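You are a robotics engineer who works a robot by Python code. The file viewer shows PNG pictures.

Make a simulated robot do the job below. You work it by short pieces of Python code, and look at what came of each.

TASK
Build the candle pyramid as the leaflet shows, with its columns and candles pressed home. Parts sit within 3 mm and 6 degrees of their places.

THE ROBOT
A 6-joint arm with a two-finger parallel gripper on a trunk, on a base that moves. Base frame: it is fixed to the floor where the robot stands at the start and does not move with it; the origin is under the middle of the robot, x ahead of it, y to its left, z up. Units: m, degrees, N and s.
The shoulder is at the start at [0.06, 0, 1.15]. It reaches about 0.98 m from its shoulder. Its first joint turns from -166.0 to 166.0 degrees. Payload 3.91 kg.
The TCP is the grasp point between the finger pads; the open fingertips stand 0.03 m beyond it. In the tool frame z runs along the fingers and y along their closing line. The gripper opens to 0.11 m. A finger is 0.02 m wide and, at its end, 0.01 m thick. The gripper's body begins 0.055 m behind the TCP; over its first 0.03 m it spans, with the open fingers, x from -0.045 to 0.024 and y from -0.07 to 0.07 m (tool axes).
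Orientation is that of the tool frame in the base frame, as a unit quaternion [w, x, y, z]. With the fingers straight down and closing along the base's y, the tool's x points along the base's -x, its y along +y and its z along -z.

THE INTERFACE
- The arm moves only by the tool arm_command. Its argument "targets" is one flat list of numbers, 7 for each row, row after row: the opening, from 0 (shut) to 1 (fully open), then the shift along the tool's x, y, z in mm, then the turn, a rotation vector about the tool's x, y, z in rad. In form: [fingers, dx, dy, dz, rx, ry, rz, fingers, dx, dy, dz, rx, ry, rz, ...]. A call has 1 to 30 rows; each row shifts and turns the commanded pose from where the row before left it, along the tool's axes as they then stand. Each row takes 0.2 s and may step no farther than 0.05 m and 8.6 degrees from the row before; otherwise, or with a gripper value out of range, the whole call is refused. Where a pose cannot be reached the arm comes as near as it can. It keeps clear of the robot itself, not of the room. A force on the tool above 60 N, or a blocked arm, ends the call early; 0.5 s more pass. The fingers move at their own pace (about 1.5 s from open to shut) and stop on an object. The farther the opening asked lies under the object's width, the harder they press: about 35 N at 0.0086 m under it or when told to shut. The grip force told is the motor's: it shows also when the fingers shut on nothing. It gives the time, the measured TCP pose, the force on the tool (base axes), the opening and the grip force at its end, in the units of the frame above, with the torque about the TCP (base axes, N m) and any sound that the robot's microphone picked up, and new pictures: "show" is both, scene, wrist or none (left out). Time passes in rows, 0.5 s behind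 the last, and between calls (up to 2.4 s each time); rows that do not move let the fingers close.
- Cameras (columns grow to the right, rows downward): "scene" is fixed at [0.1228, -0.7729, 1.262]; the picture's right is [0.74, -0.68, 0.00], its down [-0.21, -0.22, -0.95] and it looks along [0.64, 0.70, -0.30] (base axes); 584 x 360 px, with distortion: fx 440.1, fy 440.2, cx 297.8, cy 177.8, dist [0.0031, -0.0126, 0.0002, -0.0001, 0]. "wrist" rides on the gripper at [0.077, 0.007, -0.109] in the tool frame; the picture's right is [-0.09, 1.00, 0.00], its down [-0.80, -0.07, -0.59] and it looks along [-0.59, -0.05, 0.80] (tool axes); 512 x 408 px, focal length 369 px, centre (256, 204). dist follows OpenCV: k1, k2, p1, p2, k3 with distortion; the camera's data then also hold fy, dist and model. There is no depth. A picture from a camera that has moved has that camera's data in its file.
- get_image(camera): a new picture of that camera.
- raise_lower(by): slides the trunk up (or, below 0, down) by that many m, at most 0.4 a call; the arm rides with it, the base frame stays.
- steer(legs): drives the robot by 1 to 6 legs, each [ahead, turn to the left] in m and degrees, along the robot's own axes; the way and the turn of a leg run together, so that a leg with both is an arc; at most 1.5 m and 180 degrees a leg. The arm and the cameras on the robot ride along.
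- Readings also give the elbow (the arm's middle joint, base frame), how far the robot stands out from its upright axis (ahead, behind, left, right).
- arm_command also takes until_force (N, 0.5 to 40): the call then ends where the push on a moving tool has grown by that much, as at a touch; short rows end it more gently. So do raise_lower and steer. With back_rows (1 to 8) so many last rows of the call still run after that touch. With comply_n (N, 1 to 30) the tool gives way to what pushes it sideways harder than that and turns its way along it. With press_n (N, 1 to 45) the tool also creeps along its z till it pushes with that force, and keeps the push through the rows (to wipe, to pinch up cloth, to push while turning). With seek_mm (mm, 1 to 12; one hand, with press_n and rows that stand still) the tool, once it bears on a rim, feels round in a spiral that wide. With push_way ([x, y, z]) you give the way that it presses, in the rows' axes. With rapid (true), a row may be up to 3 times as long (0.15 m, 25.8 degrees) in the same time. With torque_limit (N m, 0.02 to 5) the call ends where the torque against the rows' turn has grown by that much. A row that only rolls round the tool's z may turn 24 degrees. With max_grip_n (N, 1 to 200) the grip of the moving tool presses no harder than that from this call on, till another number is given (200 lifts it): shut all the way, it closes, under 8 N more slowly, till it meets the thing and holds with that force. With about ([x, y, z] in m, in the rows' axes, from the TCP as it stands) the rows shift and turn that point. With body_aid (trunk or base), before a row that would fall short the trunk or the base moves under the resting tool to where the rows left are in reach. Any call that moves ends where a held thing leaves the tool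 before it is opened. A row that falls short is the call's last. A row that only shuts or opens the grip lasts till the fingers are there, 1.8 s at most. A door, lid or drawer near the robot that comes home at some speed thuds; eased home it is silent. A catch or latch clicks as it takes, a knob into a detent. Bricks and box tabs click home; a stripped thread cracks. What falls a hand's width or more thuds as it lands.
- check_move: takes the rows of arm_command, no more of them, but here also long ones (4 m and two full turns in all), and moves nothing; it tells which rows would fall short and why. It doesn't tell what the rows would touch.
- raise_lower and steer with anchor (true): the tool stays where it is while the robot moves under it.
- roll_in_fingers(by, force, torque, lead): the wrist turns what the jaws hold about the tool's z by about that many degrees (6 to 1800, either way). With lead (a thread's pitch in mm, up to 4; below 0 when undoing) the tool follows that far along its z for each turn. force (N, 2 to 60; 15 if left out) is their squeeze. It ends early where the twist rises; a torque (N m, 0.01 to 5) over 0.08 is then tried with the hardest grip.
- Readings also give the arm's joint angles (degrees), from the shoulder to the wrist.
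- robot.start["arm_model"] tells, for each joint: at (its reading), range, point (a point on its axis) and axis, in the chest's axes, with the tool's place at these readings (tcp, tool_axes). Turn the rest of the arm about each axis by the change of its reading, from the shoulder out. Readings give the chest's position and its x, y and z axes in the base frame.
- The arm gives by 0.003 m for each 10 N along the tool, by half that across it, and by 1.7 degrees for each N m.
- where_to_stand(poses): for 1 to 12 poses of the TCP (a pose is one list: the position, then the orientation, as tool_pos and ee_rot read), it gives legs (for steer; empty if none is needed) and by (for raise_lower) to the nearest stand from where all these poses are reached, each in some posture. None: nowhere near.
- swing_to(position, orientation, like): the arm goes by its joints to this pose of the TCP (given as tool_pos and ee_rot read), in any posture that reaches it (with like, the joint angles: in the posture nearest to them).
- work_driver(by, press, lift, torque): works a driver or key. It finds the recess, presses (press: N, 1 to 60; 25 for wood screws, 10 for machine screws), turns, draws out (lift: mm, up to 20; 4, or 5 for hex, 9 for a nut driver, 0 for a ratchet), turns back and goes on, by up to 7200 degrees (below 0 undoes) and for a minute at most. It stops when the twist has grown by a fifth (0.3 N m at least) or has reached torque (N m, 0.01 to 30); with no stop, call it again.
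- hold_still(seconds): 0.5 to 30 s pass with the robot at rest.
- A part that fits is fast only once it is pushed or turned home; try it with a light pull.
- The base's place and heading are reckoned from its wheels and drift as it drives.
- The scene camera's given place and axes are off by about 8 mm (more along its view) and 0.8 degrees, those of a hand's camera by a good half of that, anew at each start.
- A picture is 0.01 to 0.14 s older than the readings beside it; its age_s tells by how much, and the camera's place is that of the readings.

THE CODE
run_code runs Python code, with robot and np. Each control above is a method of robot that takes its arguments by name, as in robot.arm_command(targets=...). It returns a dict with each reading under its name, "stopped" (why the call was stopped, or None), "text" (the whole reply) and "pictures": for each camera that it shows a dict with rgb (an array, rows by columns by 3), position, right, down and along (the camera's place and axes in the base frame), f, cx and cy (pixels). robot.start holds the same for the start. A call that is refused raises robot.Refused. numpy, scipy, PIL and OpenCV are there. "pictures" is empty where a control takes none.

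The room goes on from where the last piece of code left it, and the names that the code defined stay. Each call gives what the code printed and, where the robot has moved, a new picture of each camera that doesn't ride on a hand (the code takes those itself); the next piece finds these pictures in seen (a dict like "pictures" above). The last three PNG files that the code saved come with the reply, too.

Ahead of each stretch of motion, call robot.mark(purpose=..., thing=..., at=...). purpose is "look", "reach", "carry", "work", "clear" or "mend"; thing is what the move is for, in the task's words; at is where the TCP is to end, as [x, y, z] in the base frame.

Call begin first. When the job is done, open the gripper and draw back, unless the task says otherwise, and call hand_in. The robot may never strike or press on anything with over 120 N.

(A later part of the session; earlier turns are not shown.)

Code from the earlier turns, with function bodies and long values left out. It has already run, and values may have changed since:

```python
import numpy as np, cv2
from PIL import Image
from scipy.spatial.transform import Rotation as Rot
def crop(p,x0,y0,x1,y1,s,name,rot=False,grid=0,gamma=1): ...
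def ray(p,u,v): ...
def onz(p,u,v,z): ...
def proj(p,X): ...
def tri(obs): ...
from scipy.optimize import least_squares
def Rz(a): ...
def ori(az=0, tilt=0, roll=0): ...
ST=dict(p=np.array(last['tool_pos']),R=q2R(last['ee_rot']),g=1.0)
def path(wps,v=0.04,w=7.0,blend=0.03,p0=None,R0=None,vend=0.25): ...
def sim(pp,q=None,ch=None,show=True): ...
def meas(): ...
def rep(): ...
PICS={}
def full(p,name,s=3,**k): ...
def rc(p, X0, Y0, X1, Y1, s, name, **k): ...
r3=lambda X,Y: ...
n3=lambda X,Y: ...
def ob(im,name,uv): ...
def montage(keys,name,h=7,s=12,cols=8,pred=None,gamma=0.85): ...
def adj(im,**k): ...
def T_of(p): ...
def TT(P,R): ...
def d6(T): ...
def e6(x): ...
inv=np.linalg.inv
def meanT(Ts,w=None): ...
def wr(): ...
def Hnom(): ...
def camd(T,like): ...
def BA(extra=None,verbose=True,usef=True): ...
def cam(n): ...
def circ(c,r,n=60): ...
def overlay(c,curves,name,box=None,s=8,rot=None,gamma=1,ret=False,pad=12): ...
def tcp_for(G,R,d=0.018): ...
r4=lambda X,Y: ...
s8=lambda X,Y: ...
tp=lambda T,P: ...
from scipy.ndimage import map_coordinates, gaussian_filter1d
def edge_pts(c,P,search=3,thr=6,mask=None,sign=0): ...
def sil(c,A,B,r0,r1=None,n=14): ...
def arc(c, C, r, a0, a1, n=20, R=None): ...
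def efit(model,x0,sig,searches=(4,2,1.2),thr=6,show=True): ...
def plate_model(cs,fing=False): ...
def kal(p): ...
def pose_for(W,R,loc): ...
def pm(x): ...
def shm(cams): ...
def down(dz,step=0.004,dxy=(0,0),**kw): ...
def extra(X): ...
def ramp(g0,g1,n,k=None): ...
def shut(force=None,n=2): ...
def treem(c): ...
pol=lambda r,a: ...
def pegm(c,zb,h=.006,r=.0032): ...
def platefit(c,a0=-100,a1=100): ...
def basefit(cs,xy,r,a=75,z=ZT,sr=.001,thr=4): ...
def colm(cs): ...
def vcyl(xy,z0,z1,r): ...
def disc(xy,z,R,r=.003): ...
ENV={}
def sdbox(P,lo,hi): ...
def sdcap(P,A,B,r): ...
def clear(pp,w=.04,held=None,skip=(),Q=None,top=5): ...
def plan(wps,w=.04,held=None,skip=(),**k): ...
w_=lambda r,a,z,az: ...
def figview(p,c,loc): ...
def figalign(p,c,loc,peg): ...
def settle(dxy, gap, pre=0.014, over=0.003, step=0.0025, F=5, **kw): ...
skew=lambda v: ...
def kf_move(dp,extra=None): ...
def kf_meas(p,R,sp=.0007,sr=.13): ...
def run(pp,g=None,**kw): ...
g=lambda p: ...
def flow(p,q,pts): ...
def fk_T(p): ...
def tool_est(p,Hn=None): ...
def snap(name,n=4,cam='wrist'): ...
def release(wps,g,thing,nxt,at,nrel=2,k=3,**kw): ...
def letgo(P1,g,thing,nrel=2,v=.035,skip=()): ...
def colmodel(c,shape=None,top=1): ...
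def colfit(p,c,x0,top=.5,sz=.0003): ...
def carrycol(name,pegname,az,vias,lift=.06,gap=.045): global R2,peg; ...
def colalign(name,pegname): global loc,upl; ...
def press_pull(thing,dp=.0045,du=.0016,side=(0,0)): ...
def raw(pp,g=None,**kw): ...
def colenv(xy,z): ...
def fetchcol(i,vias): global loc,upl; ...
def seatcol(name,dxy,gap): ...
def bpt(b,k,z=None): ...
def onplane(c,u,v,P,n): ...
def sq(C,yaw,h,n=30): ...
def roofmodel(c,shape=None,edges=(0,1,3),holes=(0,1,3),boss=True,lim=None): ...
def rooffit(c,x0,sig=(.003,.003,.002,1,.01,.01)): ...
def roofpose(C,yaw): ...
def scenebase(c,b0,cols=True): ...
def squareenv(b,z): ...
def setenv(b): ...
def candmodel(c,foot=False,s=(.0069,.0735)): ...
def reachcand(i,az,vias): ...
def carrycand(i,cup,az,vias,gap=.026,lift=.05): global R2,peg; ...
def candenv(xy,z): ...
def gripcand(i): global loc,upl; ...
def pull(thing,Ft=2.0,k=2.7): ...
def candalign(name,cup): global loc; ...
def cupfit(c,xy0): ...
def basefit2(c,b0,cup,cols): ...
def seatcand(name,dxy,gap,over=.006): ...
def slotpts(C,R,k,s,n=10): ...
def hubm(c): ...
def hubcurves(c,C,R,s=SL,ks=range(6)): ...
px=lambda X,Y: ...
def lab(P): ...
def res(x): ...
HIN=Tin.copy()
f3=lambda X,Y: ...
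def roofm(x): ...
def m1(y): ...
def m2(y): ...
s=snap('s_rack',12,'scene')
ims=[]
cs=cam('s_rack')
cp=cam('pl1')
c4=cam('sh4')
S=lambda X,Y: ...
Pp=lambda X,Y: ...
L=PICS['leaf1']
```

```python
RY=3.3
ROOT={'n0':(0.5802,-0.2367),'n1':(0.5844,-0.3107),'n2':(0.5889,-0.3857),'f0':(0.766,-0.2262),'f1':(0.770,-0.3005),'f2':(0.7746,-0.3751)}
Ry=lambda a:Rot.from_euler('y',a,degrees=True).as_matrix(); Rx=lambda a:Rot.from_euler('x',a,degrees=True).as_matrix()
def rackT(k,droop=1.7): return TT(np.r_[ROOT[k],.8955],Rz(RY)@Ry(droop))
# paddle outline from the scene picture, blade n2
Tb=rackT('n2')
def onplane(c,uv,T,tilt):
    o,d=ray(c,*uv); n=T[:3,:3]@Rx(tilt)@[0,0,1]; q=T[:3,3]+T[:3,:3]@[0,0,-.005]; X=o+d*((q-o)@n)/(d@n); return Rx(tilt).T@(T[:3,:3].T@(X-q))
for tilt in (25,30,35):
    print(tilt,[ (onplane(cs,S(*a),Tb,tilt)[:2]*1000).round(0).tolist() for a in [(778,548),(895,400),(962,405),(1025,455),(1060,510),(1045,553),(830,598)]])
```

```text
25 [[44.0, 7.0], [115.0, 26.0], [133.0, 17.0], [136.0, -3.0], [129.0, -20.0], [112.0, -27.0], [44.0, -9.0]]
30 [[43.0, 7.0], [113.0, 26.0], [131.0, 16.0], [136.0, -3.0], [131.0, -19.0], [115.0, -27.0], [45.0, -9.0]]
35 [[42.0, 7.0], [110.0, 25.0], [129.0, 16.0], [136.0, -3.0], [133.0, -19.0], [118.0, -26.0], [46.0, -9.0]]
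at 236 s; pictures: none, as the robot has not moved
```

```python
def bladepts(tab=True):
    o=[[x,0,-.006,.006] for x in np.linspace(.004,.043,9)]
    if tab: o+=[[x,0,z,.003] for x in (.003,.009,.015) for z in (-.016,-.022,-.028,-.033)]
    for x in np.linspace(.046,.135,12):
        hw=np.interp(x,[.044,.114,.131,.137],[.008,.0265,.0175,.002])
        for y in np.linspace(-hw+.002,hw-.002,max(2,int(hw/.004)+1)): o.append([x,y*np.cos(np.radians(30)),-.005+y*.5,.0025])
    return np.array(o)
BP=bladepts()
def xf(T,A): return np.c_[A[:,:3]@T[:3,:3].T+T[:3,3],A[:,3]]
for k in ROOT:
    ENV['bl_'+k]=xf(rackT(k),bladepts(False))
    ENV['ho_'+k]=xf(rackT(k,0),np.array([[x,y,z,.003] for x in np.linspace(-.003,.021,5) for y in (-.0055,0,.0055) for z in (-.016,-.025,-.034)]))
HZ=1.1075-.0044; HC=np.array([.6953,.0018,HZ])
ENV['hub']=np.vstack([disc(HC[:2],HZ,.0395),disc(HC[:2],HZ-.012,.0395),disc(HC[:2],HZ-.024,.0395)]); ENV['finial']=vcyl(HC[:2],HZ,HZ+.0305,.008)
GL=np.array([.021,0,-.0095+.03])   # TCP in the blade's frame
def grasp_pose(T): return tp(T,np.array([GL[0],0,-.0095])).ravel()+[0,0,.03]
Pg=grasp_pose(rackT('n0')); Rg=ori(RY); P0=ST['p'].copy(); print(Pg)
wps=[(P0+[0,0,.04],ST['R']),(np.array([.655,-.125,1.135]),ori(38)),(Pg+[.005,.008,.09],ori(RY+3)),(Pg+[0,0,.04],Rg),(Pg,Rg)]
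pp=[(P0,ST['R'])]*2+path(wps,v=.042,w=8,blend=.03); n=len(pp)
gs=[.92]*6+ramp(.92,.29,n-6,n-6-5)
Q=sim(pp); clear(pp,[g*.11 for g in gs],None,(),Q,top=8); print(np.c_[np.array([a[0] for a in pp]),gs].round(3))
```

```text
[ 0.6009 -0.2355  0.9154]
n 16 maxerr 0.0000 max step [4. 5. 2. 0. 5. 4.] 
 min [ -0.  10. 114.  -0.  20. -70.] max [ 34.  35. 125.   0.  54. -37.] end [ 34.  35. 125.  -0.  20. -37.] min|q5| 20
clearance mm: [('tip', 'ho_n0', np.float64(9.0), 15), ('tip', 'bl_n0', np.float64(9.9), 15), ('tip', 'hub', np.float64(10.8), 3), ('finger', 'hub', np.float64(10.9), 0), ('finger', 'bl_n0', np.float64(15.4), 15), ('body', 'finial', np.float64(28.9), 0), ('bulge', 'finial', np.float64(34.1), 0), ('tip', 'roof', np.float64(65.7), 9)]
[[ 0.696  0.002  1.108  0.92 ]
 [ 0.696  0.002  1.108  0.92 ]
 [ 0.696  0.002  1.123  0.92 ]
 [ 0.693 -0.007  1.141  0.92 ]
 [ 0.684 -0.033  1.144  0.92 ]
 [ 0.675 -0.062  1.141  0.92 ]
 [ 0.666 -0.092  1.138  0.794]
 [ 0.656 -0.121  1.131  0.668]
 [ 0.645 -0.146  1.109  0.542]
 [ 0.634 -0.169  1.08   0.416]
 [ 0.623 -0.192  1.051  0.29 ]
 [ 0.612 -0.214  1.021  0.29 ]
 [ 0.605 -0.229  0.988  0.29 ]
 [ 0.601 -0.235  0.95   0.29 ]
 [ 0.601 -0.236  0.925  0.29 ]
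 [ 0.601 -0.236  0.915  0.29 ]]
at 236 s; pictures: none, as the robot has not moved
```

```python
robot.mark(purpose='clear',thing='hub',at=pp[3][0].tolist())
r=run(pp[:4],gs[:4]) if False else None
robot.mark(purpose='clear',thing='hub',at=(P0+[0,0,.04]).tolist())
ppa=[(P0,ST['R'])]*2+path([(P0+[0,0,.036],ST['R'])],v=.03,vend=.7)
r=run(ppa,.92)
p=snap('h4'); full(p,'b.png')
wps=[(np.array([.655,-.125,1.135]),ori(38)),(Pg+[.005,.008,.09],ori(RY+3)),(Pg+[0,0,.04],Rg),(Pg,Rg)]
pp=path(wps,v=.042,w=8,blend=.03); n=len(pp); gs=[.92]*3+ramp(.92,.29,n-3,5)
Q=sim(pp); clear(pp,[g*.11 for g in gs],None,(),Q,top=6)
robot.mark(purpose='reach',thing='blade',at=Pg.tolist())
r=run(pp,gs)
p=snap('b0a'); full(p,'a.png')
```

```text
t 238.3 pos [0.6959 0.0027 1.1428] err mm [ 0.3  0.7 -0.7] rot [ 0.05 -0.    0.05] F [-0.5, 0.2, 0.6] T [0.01, -0.03, 0.02] w 0.1016 0.0 q [ -0.2  12.5 113.1   0.2  54.6 -69.4] stop None
   joints allow a turn about the tool's z of: [240.0, -100.0]
n 13 maxerr 0.0000 max step [4. 5. 2. 0. 5. 4.] 
 min [ -0.  10. 113.  -0.  20. -69.] max [ 34.  35. 125.   0.  55. -37.] end [ 34.  35. 125.  -0.  20. -37.] min|q5| 20
clearance mm: [('tip', 'ho_n0', np.float64(9.0), 12), ('tip', 'bl_n0', np.float64(9.9), 12), ('tip', 'hub', np.float64(14.0), 1), ('finger', 'bl_n0', np.float64(15.4), 12), ('finger', 'hub', np.float64(28.9), 1), ('bulge', 'finial', np.float64(61.6), 2)]
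t 241.4 pos [ 0.6008 -0.2376  0.9126] err mm [-0.1 -2.1 -2.8] rot [-0.01  0.23  0.25] F [-0.5, -0.1, -0.9] T [0.0, 0.01, -0.03] w 0.0322 0.1 q [ 34.1  35.5 124.6  -0.2  20.  -37.4] stop None
   joints allow a turn about the tool's z of: [210.0, -130.0]
at 241 s; pictures: scene, b.png, a.png
```

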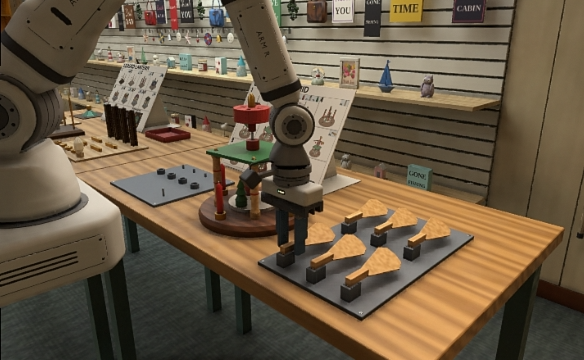

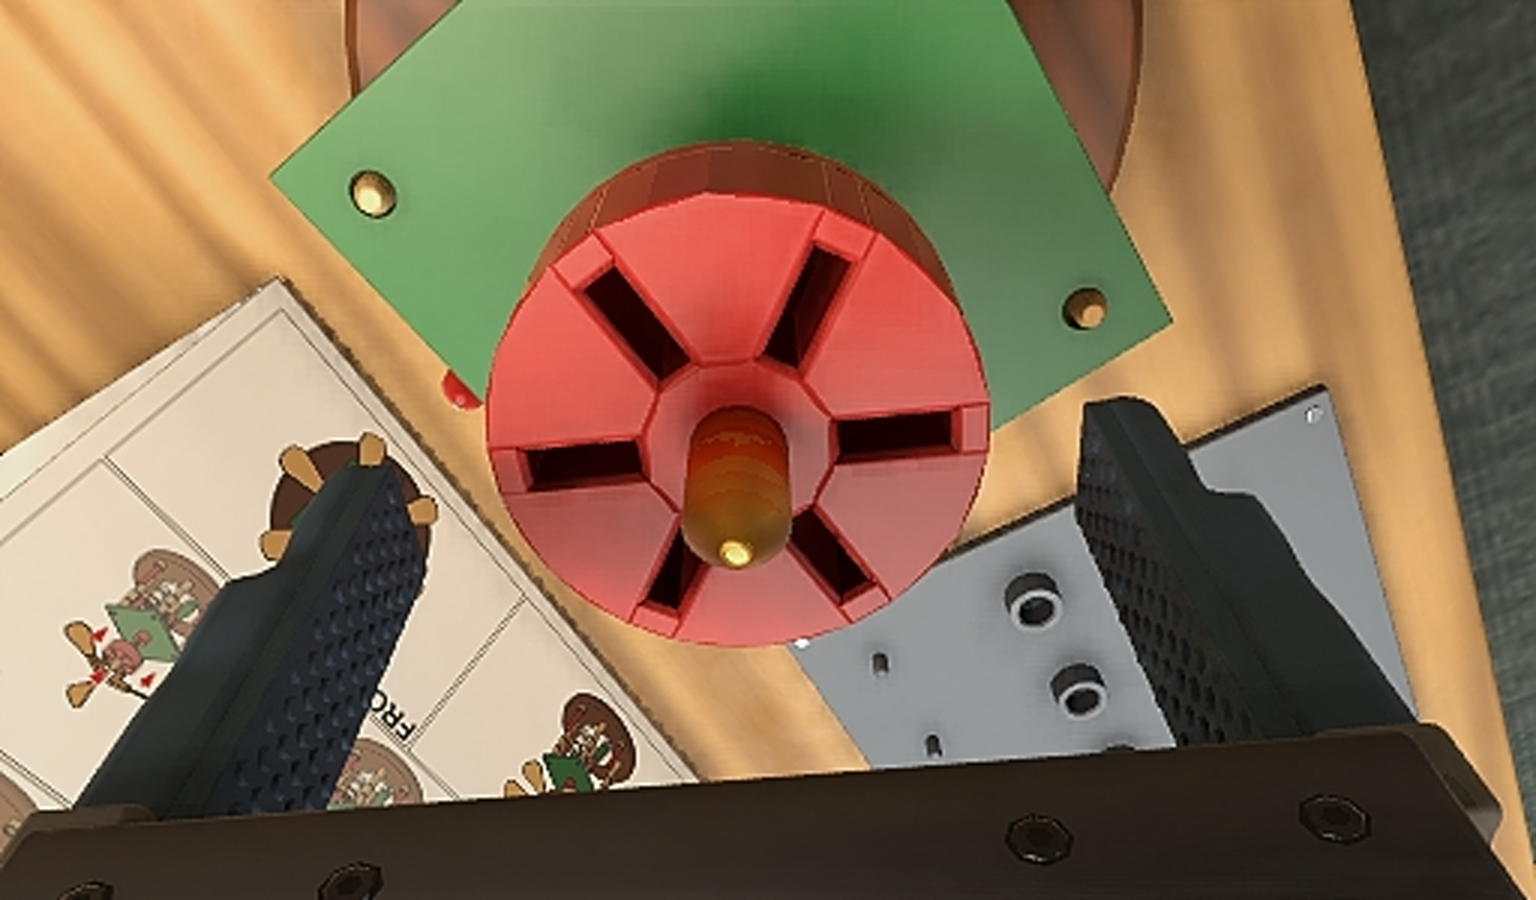

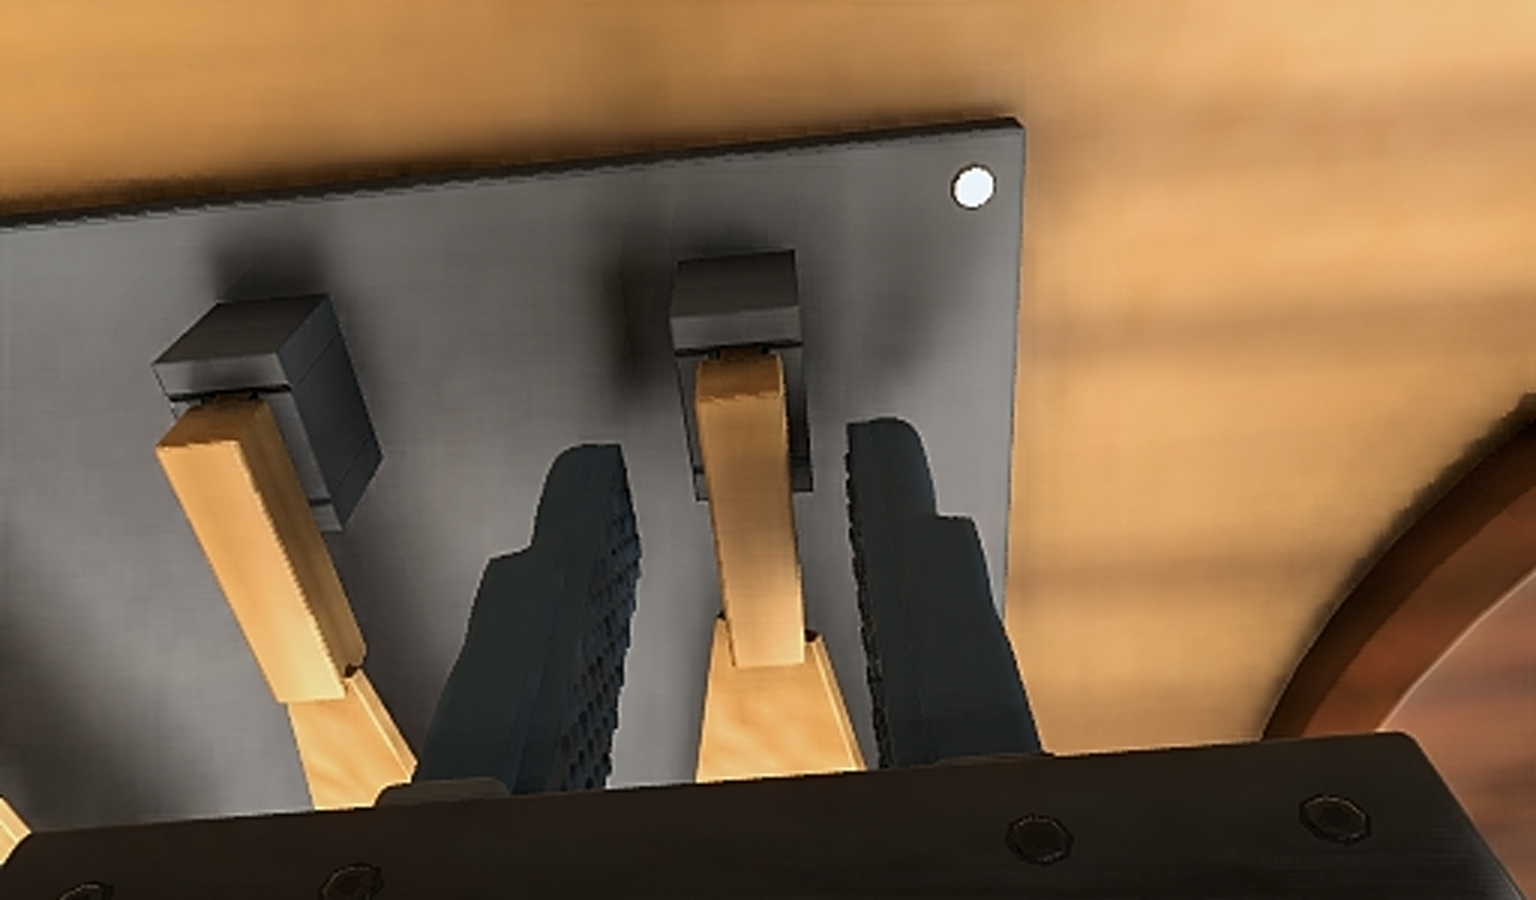

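```python
c=cam('b0a'); T=tool_est(PICS['b0a']); print(T,ST['p'])
crop(c,210,70,295,240,8,'a.png',grid=10,gamma=.7); crop(c,40,85,140,245,8,'b.png',grid=10,gamma=.7)
print(onz(c,*f3(973,186),.858))
```

```text
[[-0.9981 -0.0617 -0.0028  0.6019]
 [-0.0617  0.9981 -0.     -0.2374]
 [ 0.0028  0.0002 -1.      0.9133]
 [ 0.      0.      0.      1.    ]] [ 0.6014 -0.2367  0.914 ]
[ 0.5652 -0.2006  0.858 ]
at 241 s; pictures: a.png, b.png
```

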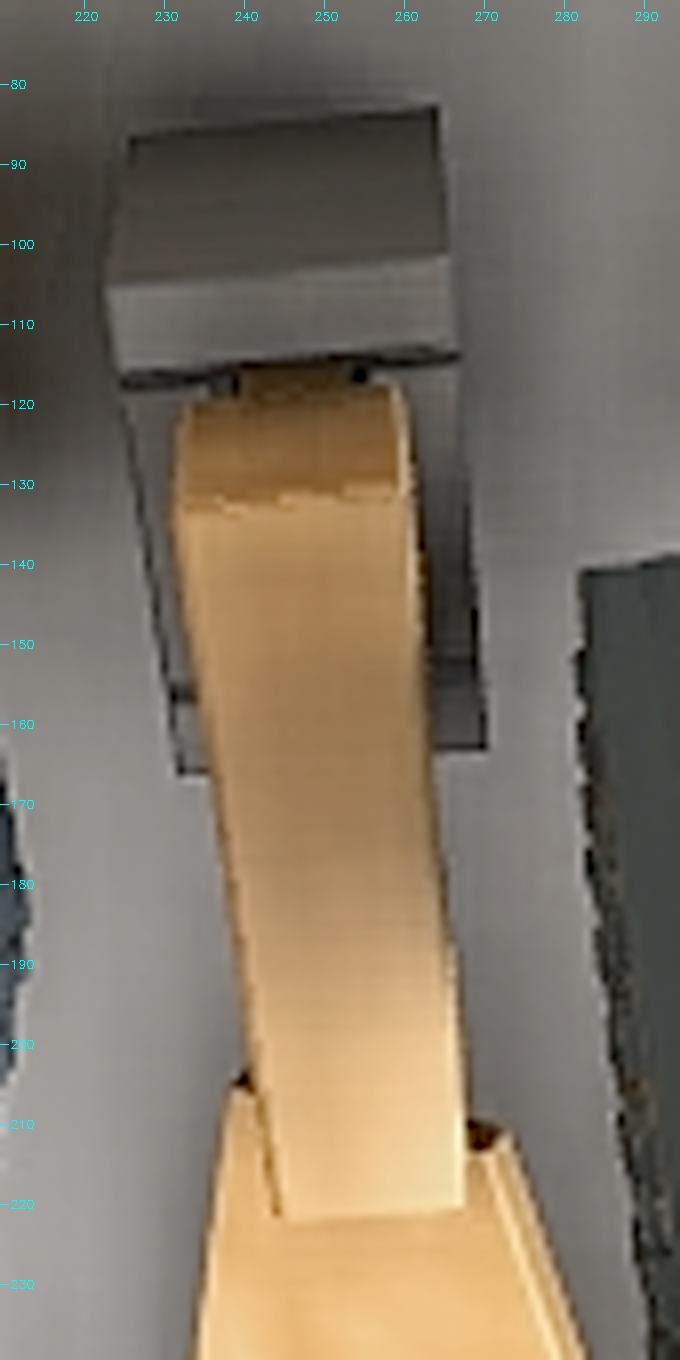

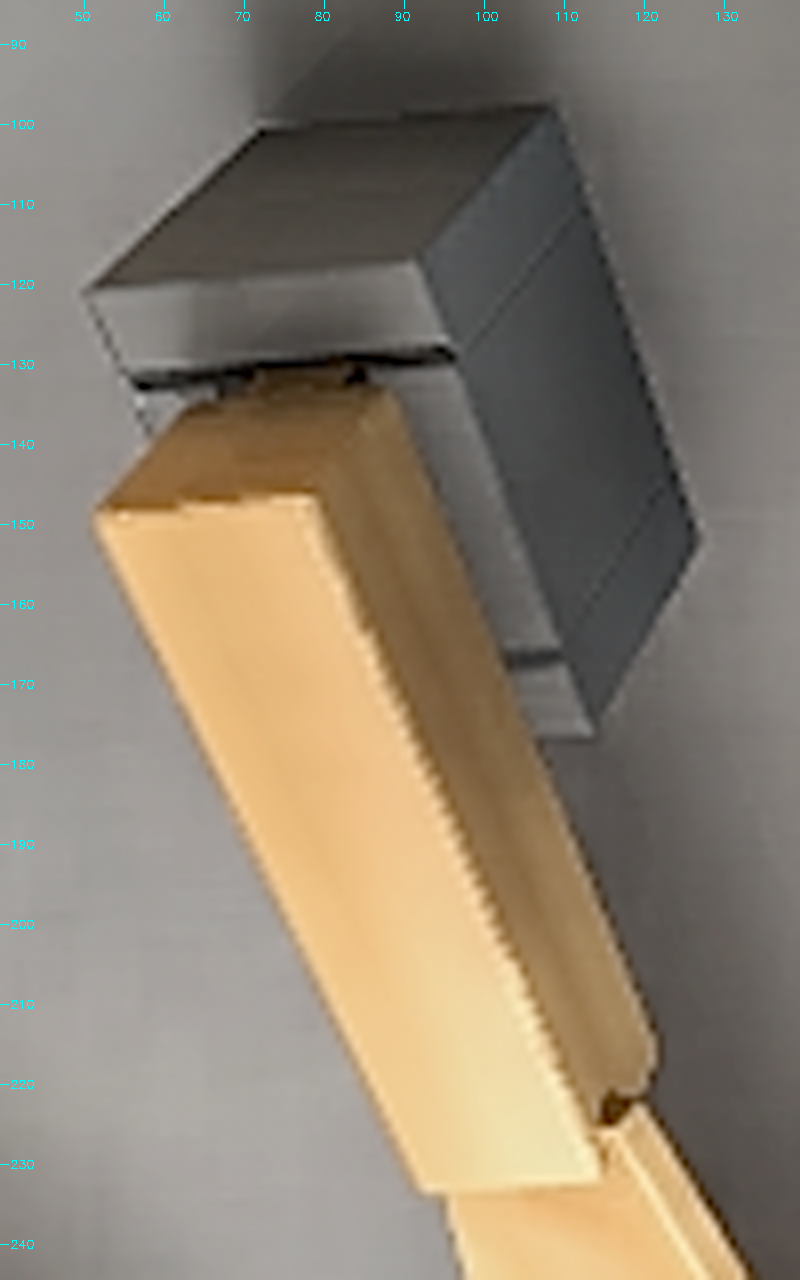

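```python
A0=lambda X,Y:np.array([209.5+X/8,69.5+Y/8]); A1=lambda X,Y:np.array([39.5+X/8,84.5+Y/8])
HO=[(0,(0,-1,0),A0(128,139)),(0,(0,1,0),A0(439,104)),(0,(0,-1,1),A0(106,287)),(0,(0,1,1),A0(450,254)),(0,(1,-1,1),A0(176,773)),(0,(1,1,1),A0(488,748)),
    (1,(0,-1,0),A1(262,130)),(1,(0,1,0),A1(553,103)),(1,(1,1,0),A1(702,540)),(1,(0,-1,1),A1(84,292)),(1,(0,1,1),A1(415,260)),(1,(1,1,1),A1(595,737))]
RO=[(0,(0,-1,0),A0(170,508)),(0,(0,1,0),A0(412,489)),(0,(1,-1,0),A0(279,1219)),(0,(1,1,0),A0(464,1210)),(0,(0,-1,-1),A0(184,403)),(0,(0,1,-1),A0(400,382)),
    (1,(0,-1,0),A1(95,513)),(1,(0,1,0),A1(318,493)),(1,(1,-1,0),A1(420,1194)),(1,(1,1,0),A1(605,1180)),(1,(0,-1,-1),A1(192,405)),(1,(0,1,-1),A1(392,385)),(1,(1,1,-1),A1(660,1055))]
nm='x y yaw pitch hl hw hh rl rw rh rz rx droop y0 y1 roll'.split()
def res(v):
    d=dict(zip(nm,v)); R=Rz(d['yaw']); o=[]
    for k,u,px_ in HO:
        o+=list(proj(c,np.array([d['x'],d['y'],.8567])+R@[u[0]*d['hl'],u[1]*d['hw']/2-k*d['pitch'],u[2]*d['hh']])-px_)
    for k,u,px_ in RO:
        o+=list(proj(c,np.array([d['x'],d['y'],.8567])+R@(np.array([d['rx'],d['y%d'%k]-k*d['pitch'],d['rz']])+Ry(d['droop'])@Rx(d['roll'])@[u[0]*d['rl'],u[1]*d['rw']/2,u[2]*d['rh']]))-px_)
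    return np.r_[o,d['y0']/.001,d['y1']/.001,d['roll']/3]
v0=[.575,-.238,3.3,.0745,.03,.017,.026,.047,.01,.012,.039,.006,1.7,0,0,0]
s=least_squares(res,v0,x_scale=[.001,.001,1]+[.001]*9+[1,.001,.001,1]); sd=np.sqrt(np.diag(inv(s.jac.T@s.jac)))*.3
print({k:(round(a,4),round(b,4)) for k,a,b in zip(nm,s.x,sd)},np.abs(s.fun).mean())
d=dict(zip(nm,s.x)); Tb=TT(np.array([d['x'],d['y'],.8567])+Rz(d['yaw'])@[d['rx'],d['y0'],d['rz']],Rz(d['yaw'])@Ry(d['droop'])); print(Tb); print(inv(T)@Tb)
```

```text
{'x': (np.float64(0.5748), np.float64(0.0001)), 'y': (np.float64(-0.2369), np.float64(0.0001)), 'yaw': (np.float64(3.2251), np.float64(0.0422)), 'pitch': (np.float64(0.0749), np.float64(0.0001)), 'hl': (np.float64(0.0298), np.float64(0.0001)), 'hw': (np.float64(0.0183), np.float64(0.0001)), 'hh': (np.float64(0.0238), np.float64(0.0002)), 'rl': (np.float64(0.0472), np.float64(0.0002)), 'rw': (np.float64(0.0117), np.float64(0.0001)), 'rh': (np.float64(0.0123), np.float64(0.0002)), 'rz': (np.float64(0.0366), np.float64(0.0005)), 'rx': (np.float64(0.0069), np.float64(0.0002)), 'droop': (np.float64(0.739), np.float64(0.2216)), 'y0': (np.float64(0.0001), np.float64(0.0001)), 'y1': (np.float64(-0.0), np.float64(0.0003)), 'roll': (np.float64(-0.2525), np.float64(0.332))} 0.21678075106394948
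[[ 0.9983 -0.0563  0.0129  0.5817]
 [ 0.0563  0.9984  0.0007 -0.2364]
 [-0.0129  0.      0.9999  0.8933]
 [ 0.      0.      0.      1.    ]]
[[-0.9999 -0.0055 -0.0101  0.02  ]
 [-0.0055  1.      0.0001  0.0023]
 [ 0.0101  0.0001 -0.9999  0.0201]
 [ 0.      0.      0.      1.    ]]
at 241 s; pictures: none, as the robot has not moved
```

```python
print(proj(c,tp(T,np.array([[.01,-.0161,.03],[.01,.0161,.03]])))*3+1.5)
RG=dict(rl=.0472,rw=.0117,rh=.0123); RK=dict(d)
P=ST['p']+ST['R'][:,1]*.0022; R=ST['R']
r=run([(P,R)]*3,[.16,0,0])
p=snap('b0b'); full(p,'a.png')
```

```text
[[623.7098 440.407 ]
 [841.1102 420.7196]]
t 242.3 pos [ 0.6022 -0.235   0.9149] err mm [ 0.9 -0.5  0.9] rot [-0.01  0.18  0.27] F [-0.3, -0.3, -0.1] T [-0.04, -0.03, 0.01] w 0.0108 34.8 q [ 33.8  35.3 124.8  -0.3  20.  -37. ] stop None
   mean force: [-0.22, 0.09, -0.08] | joints allow a turn about the tool's z of: [210.0, -130.0]
at 242 s; pictures: scene, a.png
```

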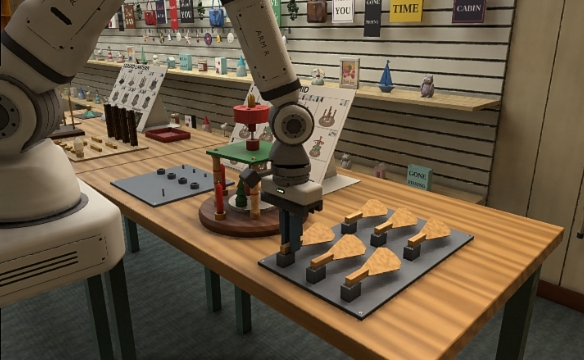

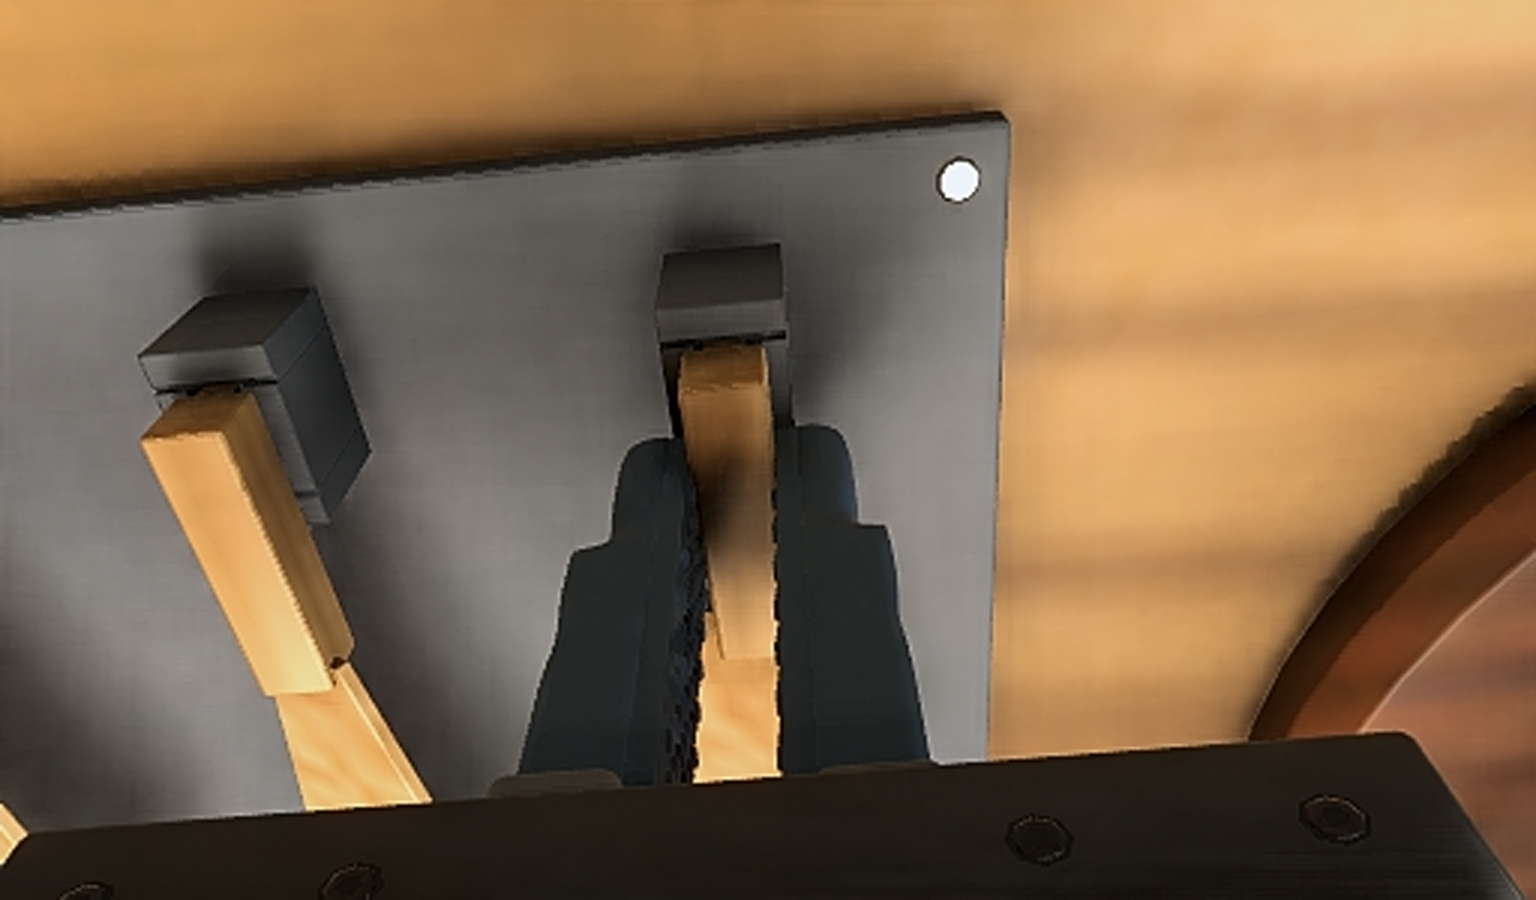

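```python
from scipy.ndimage import gaussian_filter
from scipy.optimize import minimize
def hubT(x): return TT(np.array([x[0],x[1],x[3]]),Rot.from_rotvec(np.radians([x[4],x[5],0])).as_matrix()@Rz(x[2]))
def hublines(T):
    ro,ri,hw=.0395,.015,.0042; o=[]
    for k in range(6):
        Q=Rz(60*k); L=lambda a,b,n:np.linspace(a,b,n)@Q.T@T[:3,:3].T+T[:3,3]
        o+=[L([ri+.001,hw,0],[ro-.0005,hw,0],22),L([ri+.001,-hw,0],[ro-.0005,-hw,0],22),L([ri,-hw*.8,0],[ri,hw*.8,0],7),L(np.array([ri,hw,0])*.85+.15*Rz(60)@[ri,-hw,0],np.array([ri,hw,0])*.15+.85*Rz(60)@[ri,-hw,0],6),L([ro,-hw*.8,0],[ro,hw*.8,0],7)]
    return o
def segdist(o,X,a,b):
    # distance between sight lines o->X and a capsule's axis a-b
    t=np.linspace(0,1,60)[None,:,None]; Pn=o+(X[:,None,:]-o)*t; ab=b-a; u=np.clip((Pn-a)@ab/(ab@ab),0,1)
    return np.linalg.norm(Pn-(a+u[...,None]*ab),axis=2).min(1)
def occl(c,X,boxes):
    o=c['position']; t=np.linspace(.55,.998,140)[None,:,None]; Pn=(o+(X[:,None,:]-o)*t).reshape(-1,3); m=np.zeros(len(X),bool)
    for T,lo,hi in boxes:
        L=(Pn-T[:3,3])@T[:3,:3]; m|=((L>np.array(lo)-.0006)&(L<np.array(hi)+.0006)).all(1).reshape(len(X),-1).any(1)
    return m
def bladeboxes(T): return [(T,[0,-.006,-.0123],[.047,.006,0]),(T,[0,-.0026,-.0355],[.017,.0026,-.012])]
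def handboxes(T,w): return [(T,[-.01,w/2,-.06],[.01,w/2+.011,.03]),(T,[-.01,-w/2-.011,-.06],[.01,-w/2,.03]),(T,[-.012,w/2,-.06],[.012,w/2+.018,.012]),(T,[-.012,-w/2-.018,-.06],[.012,-w/2,.012])]
def hubfit(n,x0,boxes=(),sig=(.004,.004,6,.0007,.8,.8),name=None,wide=True):
    c=cam(n); x0=np.array(x0,float); sig=np.array(sig); im=np.log(c['rgb'][:,:,0].astype(float)+25); x=x0.copy()
    boxes=list(boxes)+handboxes(tool_est(PICS[n]),PICS[n]['w'])
    def pts(x):
        Ls=hublines(hubT(x)); U=[proj(c,L) for L in Ls]; N=[]
        for u in U: t=u[-1]-u[0]; t/=np.linalg.norm(t); N.append(np.tile([t[1],-t[0]],(len(u),1)))
        return np.vstack(Ls),np.vstack(U),np.vstack(N)
    for sg in ((2.5,1.4,.8,.8) if wide else (1.2,.8,.8)):
        X,U,N=pts(x); T=hubT(x); vis=~occl(c,X,boxes)&(segdist(c['position'],X,T[:3,3],T[:3,3]+T[:3,2]*.023)>.009)&(U[:,1]<272-U[:,0]*.055)&(U[:,1]>3)
        Hs=[gaussian_filter(im,sg,order=o)*sg*sg for o in((0,2),(1,1),(2,0))]
        def cost(y):
            X,U,N=pts(x0+y*sig); U=U[vis];N=N[vis]; h=[map_coordinates(a,[U[:,1],U[:,0]],order=1) for a in Hs]
            v=h[0]*N[:,0]**2+2*h[1]*N[:,0]*N[:,1]+h[2]*N[:,1]**2
            return -np.tanh(v/.06).sum()+.5*(y@y)*2
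        y=(x-x0)/sig
        if sg>2:
            best=min(((cost(np.r_[a,b,g,0,0,0]),a,b,g) for a in np.linspace(-1,1,7) for b in np.linspace(-1,1,7) for g in np.linspace(-1.5,1.5,9))); y=np.r_[best[1:],0,0,0]
        s=minimize(cost,y,method='Powell',options=dict(xtol=1e-3,ftol=1e-5),bounds=[(v-1,v+1) if i>2 else (v-.25,v+.25) for i,v in enumerate(y)]); x=x0+s.x*sig
    print('hub',x.round(4),'score %.2f'%(-s.fun/vis.sum()),vis.sum())
    if name: overlay(c,[pts(x)[0][vis]],name,s=7,rot=False,gamma=.75,pad=25)
    return x
XH=hubfit('h4',[HC[0],HC[1],-20.4,HZ,0,0],name='a.png')
x1=hubfit('h3',[HC[0],HC[1],-20.4,HZ,0,0]); print((tool_est(PICS['h3'])@HIN)[:3,3])
c=cam('b0b'); crop(c,205,90,285,230,9,'b.png',grid=10,gamma=.7)
```

```text
hub [  0.6955   0.0017 -32.9699   1.103    0.0958   0.1848] score 0.20 351
hub [ 0.6963  0.     -9.8856  1.1023 -1.3115  0.9647] score 0.10 322
[0.6953 0.0016 1.103 ]
at 242 s; pictures: a.png, b.png
```

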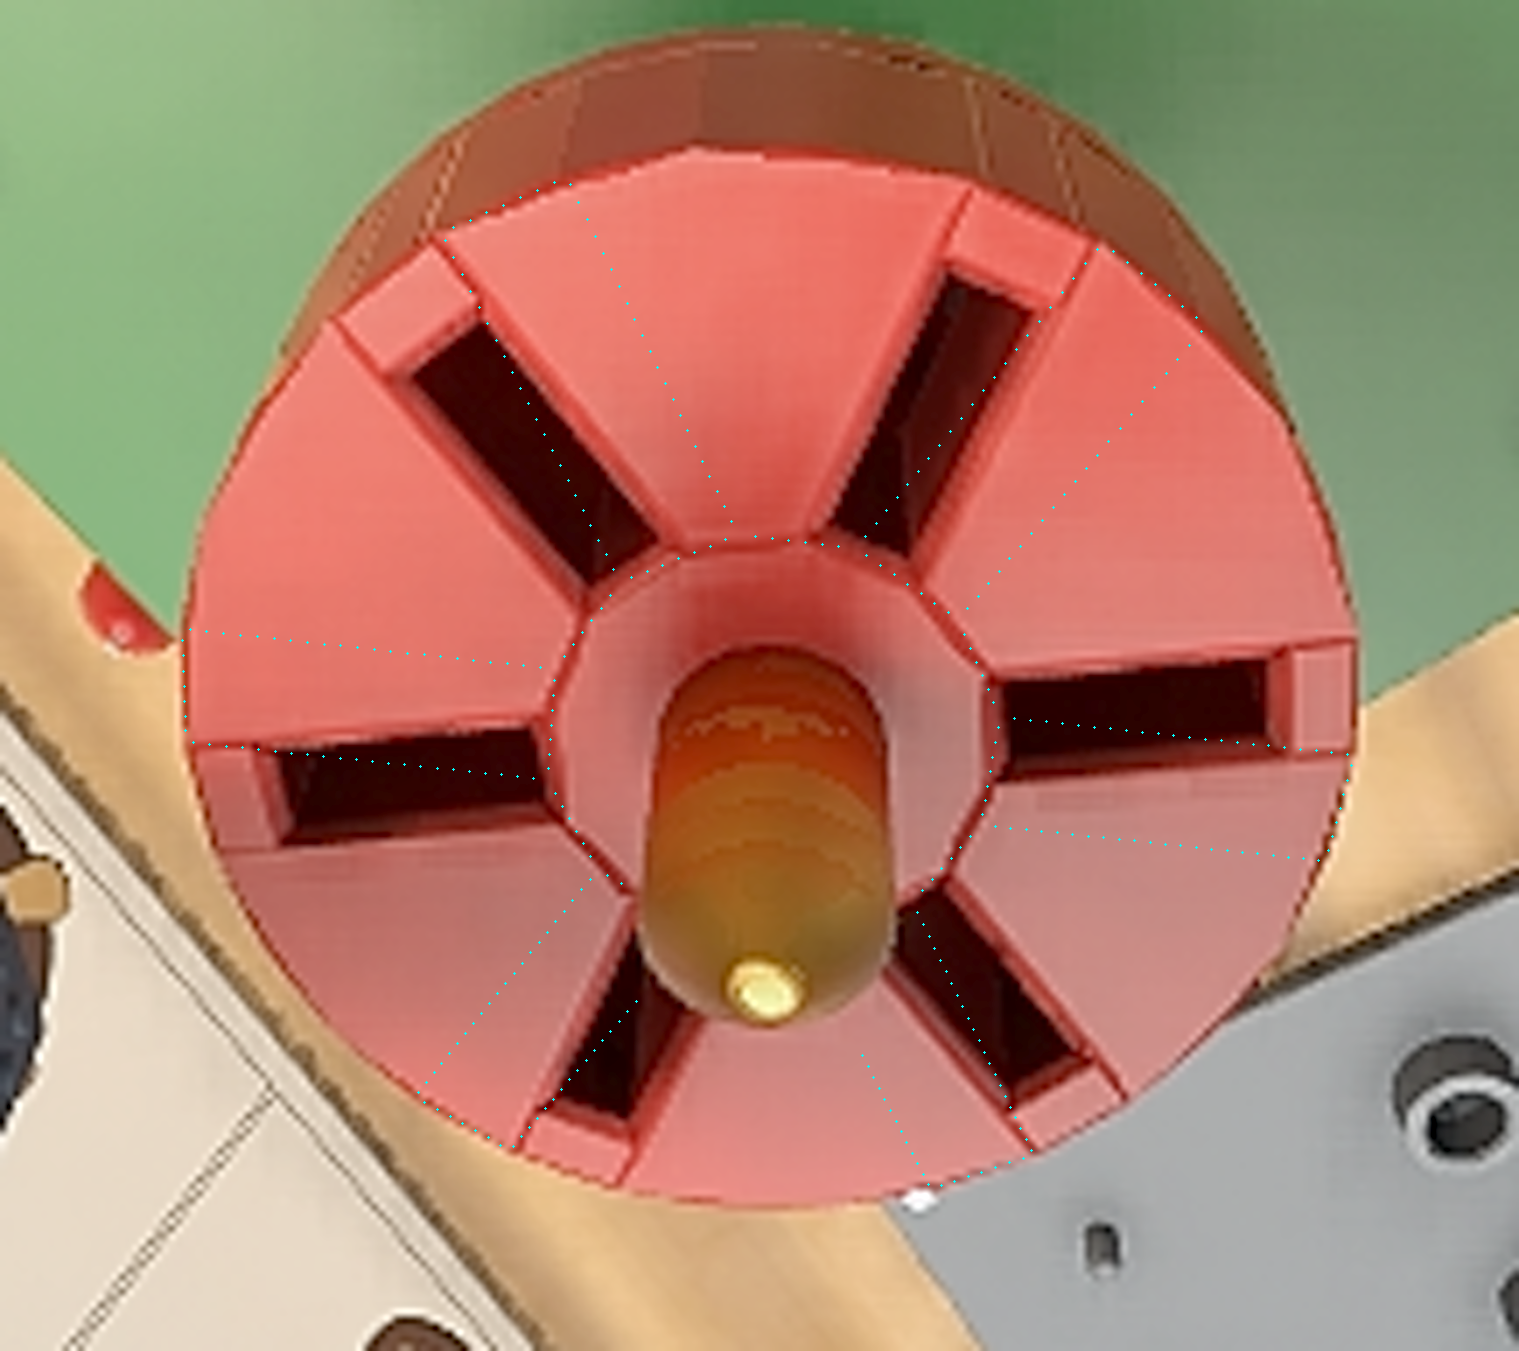

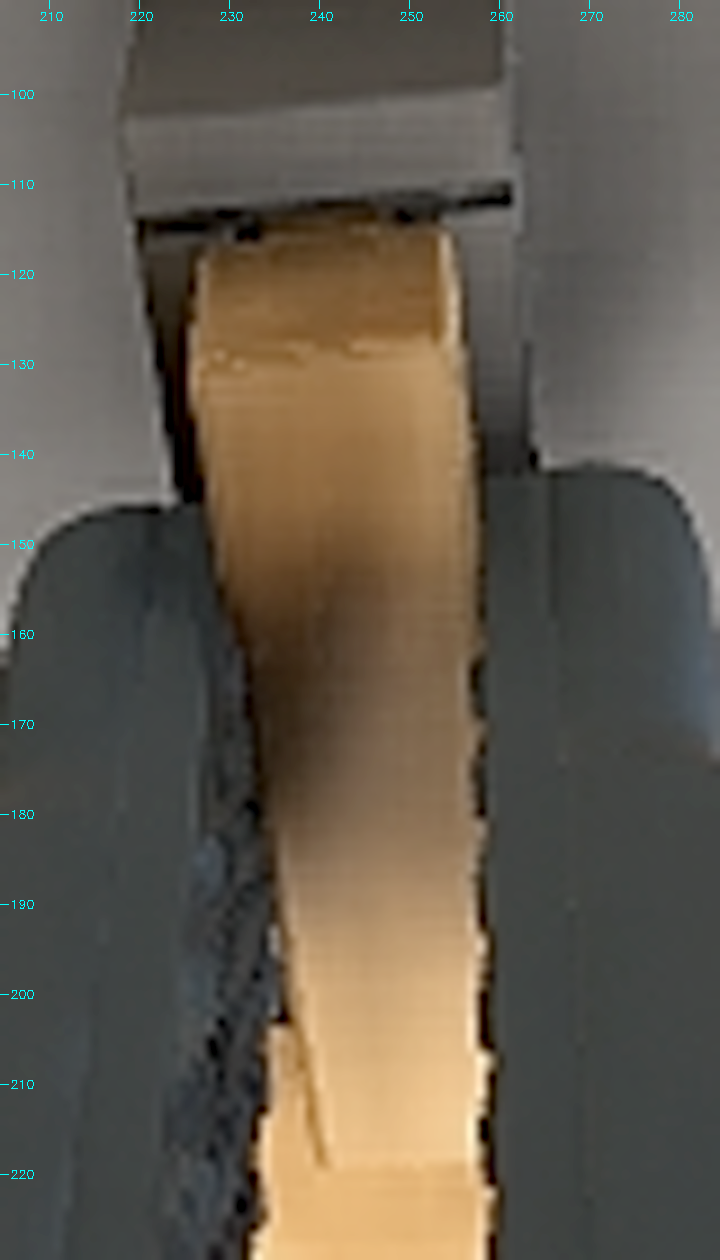

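```python
def hubfit(n,x0,boxes=(),sig=(.004,.004,6,.0007,.8,.8),name=None,yawspan=12):
    c=cam(n); x0=np.array(x0,float); sig=np.array(sig); rgb=c['rgb'].astype(float); im=np.log(rgb[:,:,0]+25); x=x0.copy()
    boxes=list(boxes)+handboxes(tool_est(PICS[n]),PICS[n]['w'])
    def visible(X,T):
        U=proj(c,X); return ~occl(c,X,boxes)&(segdist(c['position'],X,T[:3,3],T[:3,3]+T[:3,2]*.023)>.009)&(U[:,1]<272-U[:,0]*.055)&(U[:,1]>3)
    red=gaussian_filter(((rgb[:,:,0]>1.35*rgb[:,:,1])&(rgb[:,:,0]>95)&(rgb[:,:,2]>.6*rgb[:,:,1])).astype(float),1.)
    g=np.array([[a,b,0] for a in np.arange(-.046,.0461,.0015) for b in np.arange(-.046,.0461,.0015)]); rr=np.hypot(g[:,0],g[:,1]); an=np.radians((np.degrees(np.arctan2(g[:,1],g[:,0]))+30)%60-30)
    ins=(rr*np.cos(an)>.016)&(rr*np.cos(an)<.034)&(np.abs(rr*np.sin(an))<.003); w=np.where(ins,-2.5,np.where(rr<.0393,1.,-1.)); keep=(rr<.046)&(rr>.011); g=g[keep]; w=w[keep]
    T=hubT(x); v=visible(g@T[:3,:3].T+T[:3,3],T); g=g[v]; w=w[v]
    def c0(x):
        T=hubT(x); U=proj(c,g@T[:3,:3].T+T[:3,3]); return -(w*(map_coordinates(red,[U[:,1],U[:,0]],order=1)-.5)).sum()
    best=min((c0(x0+[a,b,t,0,0,0]),a,b,t) for a in np.linspace(-.004,.004,7) for b in np.linspace(-.004,.004,7) for t in np.arange(-yawspan,yawspan+.1,2))
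    s=minimize(lambda y:c0(x0+np.r_[y*[.001,.001,2],0,0,0]),np.array(best[1:])/[.001,.001,2],method='Powell'); x=x0+np.r_[s.x*[.001,.001,2],0,0,0]; xc=x.copy()
    def pts(x):
        Ls=hublines(hubT(x)); U=[proj(c,L) for L in Ls]; N=[]
        for u in U: t=u[-1]-u[0]; t/=np.linalg.norm(t); N.append(np.tile([t[1],-t[0]],(len(u),1)))
        return np.vstack(Ls),np.vstack(U),np.vstack(N)
    for sg in (.9,.7,.7):
        X,U,N=pts(x); vis=visible(X,hubT(x))
        Hs=[gaussian_filter(im,sg,order=o)*sg*sg for o in((0,2),(1,1),(2,0))]
        def cost(y):
            X,U,N=pts(x0+y*sig); U=U[vis];N=N[vis]; h=[map_coordinates(a,[U[:,1],U[:,0]],order=1) for a in Hs]
            v=h[0]*N[:,0]**2+2*h[1]*N[:,0]*N[:,1]+h[2]*N[:,1]**2
            return -np.tanh(v/.05).sum()+(y@y)*2
        y=(x-x0)/sig
        s=minimize(cost,y,method='Nelder-Mead',options=dict(initial_simplex=np.vstack([y,y+np.diag([.08,.08,.1,.4,.6,.6])]),xatol=1e-3,fatol=1e-3,maxfev=700)); x=x0+s.x*sig
    print('coarse',xc[:3].round(4),'hub',x.round(4),'score %.2f'%(-s.fun/vis.sum()),vis.sum())
    if name: overlay(c,[pts(x)[0][vis]],name,s=7,rot=False,gamma=.75,pad=25)
    return x
XH=hubfit('h4',[HC[0],HC[1],-20.4,HZ,0,0],name='a.png')
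x1=hubfit('h3',[HC[0],HC[1],-20.4,HZ,0,0]); Th=tool_est(PICS['h3'])@HIN; print(Th[:3,3],np.degrees(np.arctan2(Th[1,0],Th[0,0])))
c=cam('b0b'); T=tool_est(PICS['b0b']); A2=lambda X,Y:np.array([204.5+X/9,89.5+Y/9])
def rootfit(c,obs,z=.8933,droop=1.0):
    def res(v):
        Tb=TT(np.array([v[0],v[1],z]),Rz(v[2])@Ry(droop)); return np.concatenate([proj(c,tp(Tb,np.array([u[0]*RG['rl'],u[1]*RG['rw']/2,u[2]*RG['rh']])).ravel())-q for u,q in obs])
    s=least_squares(res,[c['position'][0]+.06,c['position'][1],3.2],x_scale=[.001,.001,1]); print('root',s.x,np.abs(s.fun).mean().round(2)); return TT(np.array([s.x[0],s.x[1],z]),Rz(s.x[2])@Ry(droop))
Tb=rootfit(c,[((0,-1,0),A2(188,365)),((0,1,0),A2(462,345)),((0,-1,-1),A2(203,252)),((0,1,-1),A2(450,228)),((1,-1,0),A2(327,1167))])
BIN=inv(T)@Tb; print(BIN, T[:3,3], ST['p'])
```

```text
coarse [  0.6955   0.0017 -20.3515] hub [  0.6955   0.0016 -20.3137   1.103    0.1284   0.2177] score 0.09 349
coarse [  0.6953   0.0013 -20.5012] hub [  0.6952   0.0014 -20.4316   1.103    0.1875   0.1086] score 0.07 324
[0.6953 0.0016 1.103 ] -20.37055679076413
root [ 0.5816 -0.2359  3.9128] 0.33
[[-0.9999  0.0055 -0.0144  0.0209]
 [ 0.0055  1.     -0.      0.0002]
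 [ 0.0144 -0.0001 -0.9999  0.0213]
 [ 0.      0.      0.      1.    ]] [ 0.6025 -0.2348  0.9145] [ 0.6018 -0.2347  0.9142]
at 242 s; pictures: a.png
```

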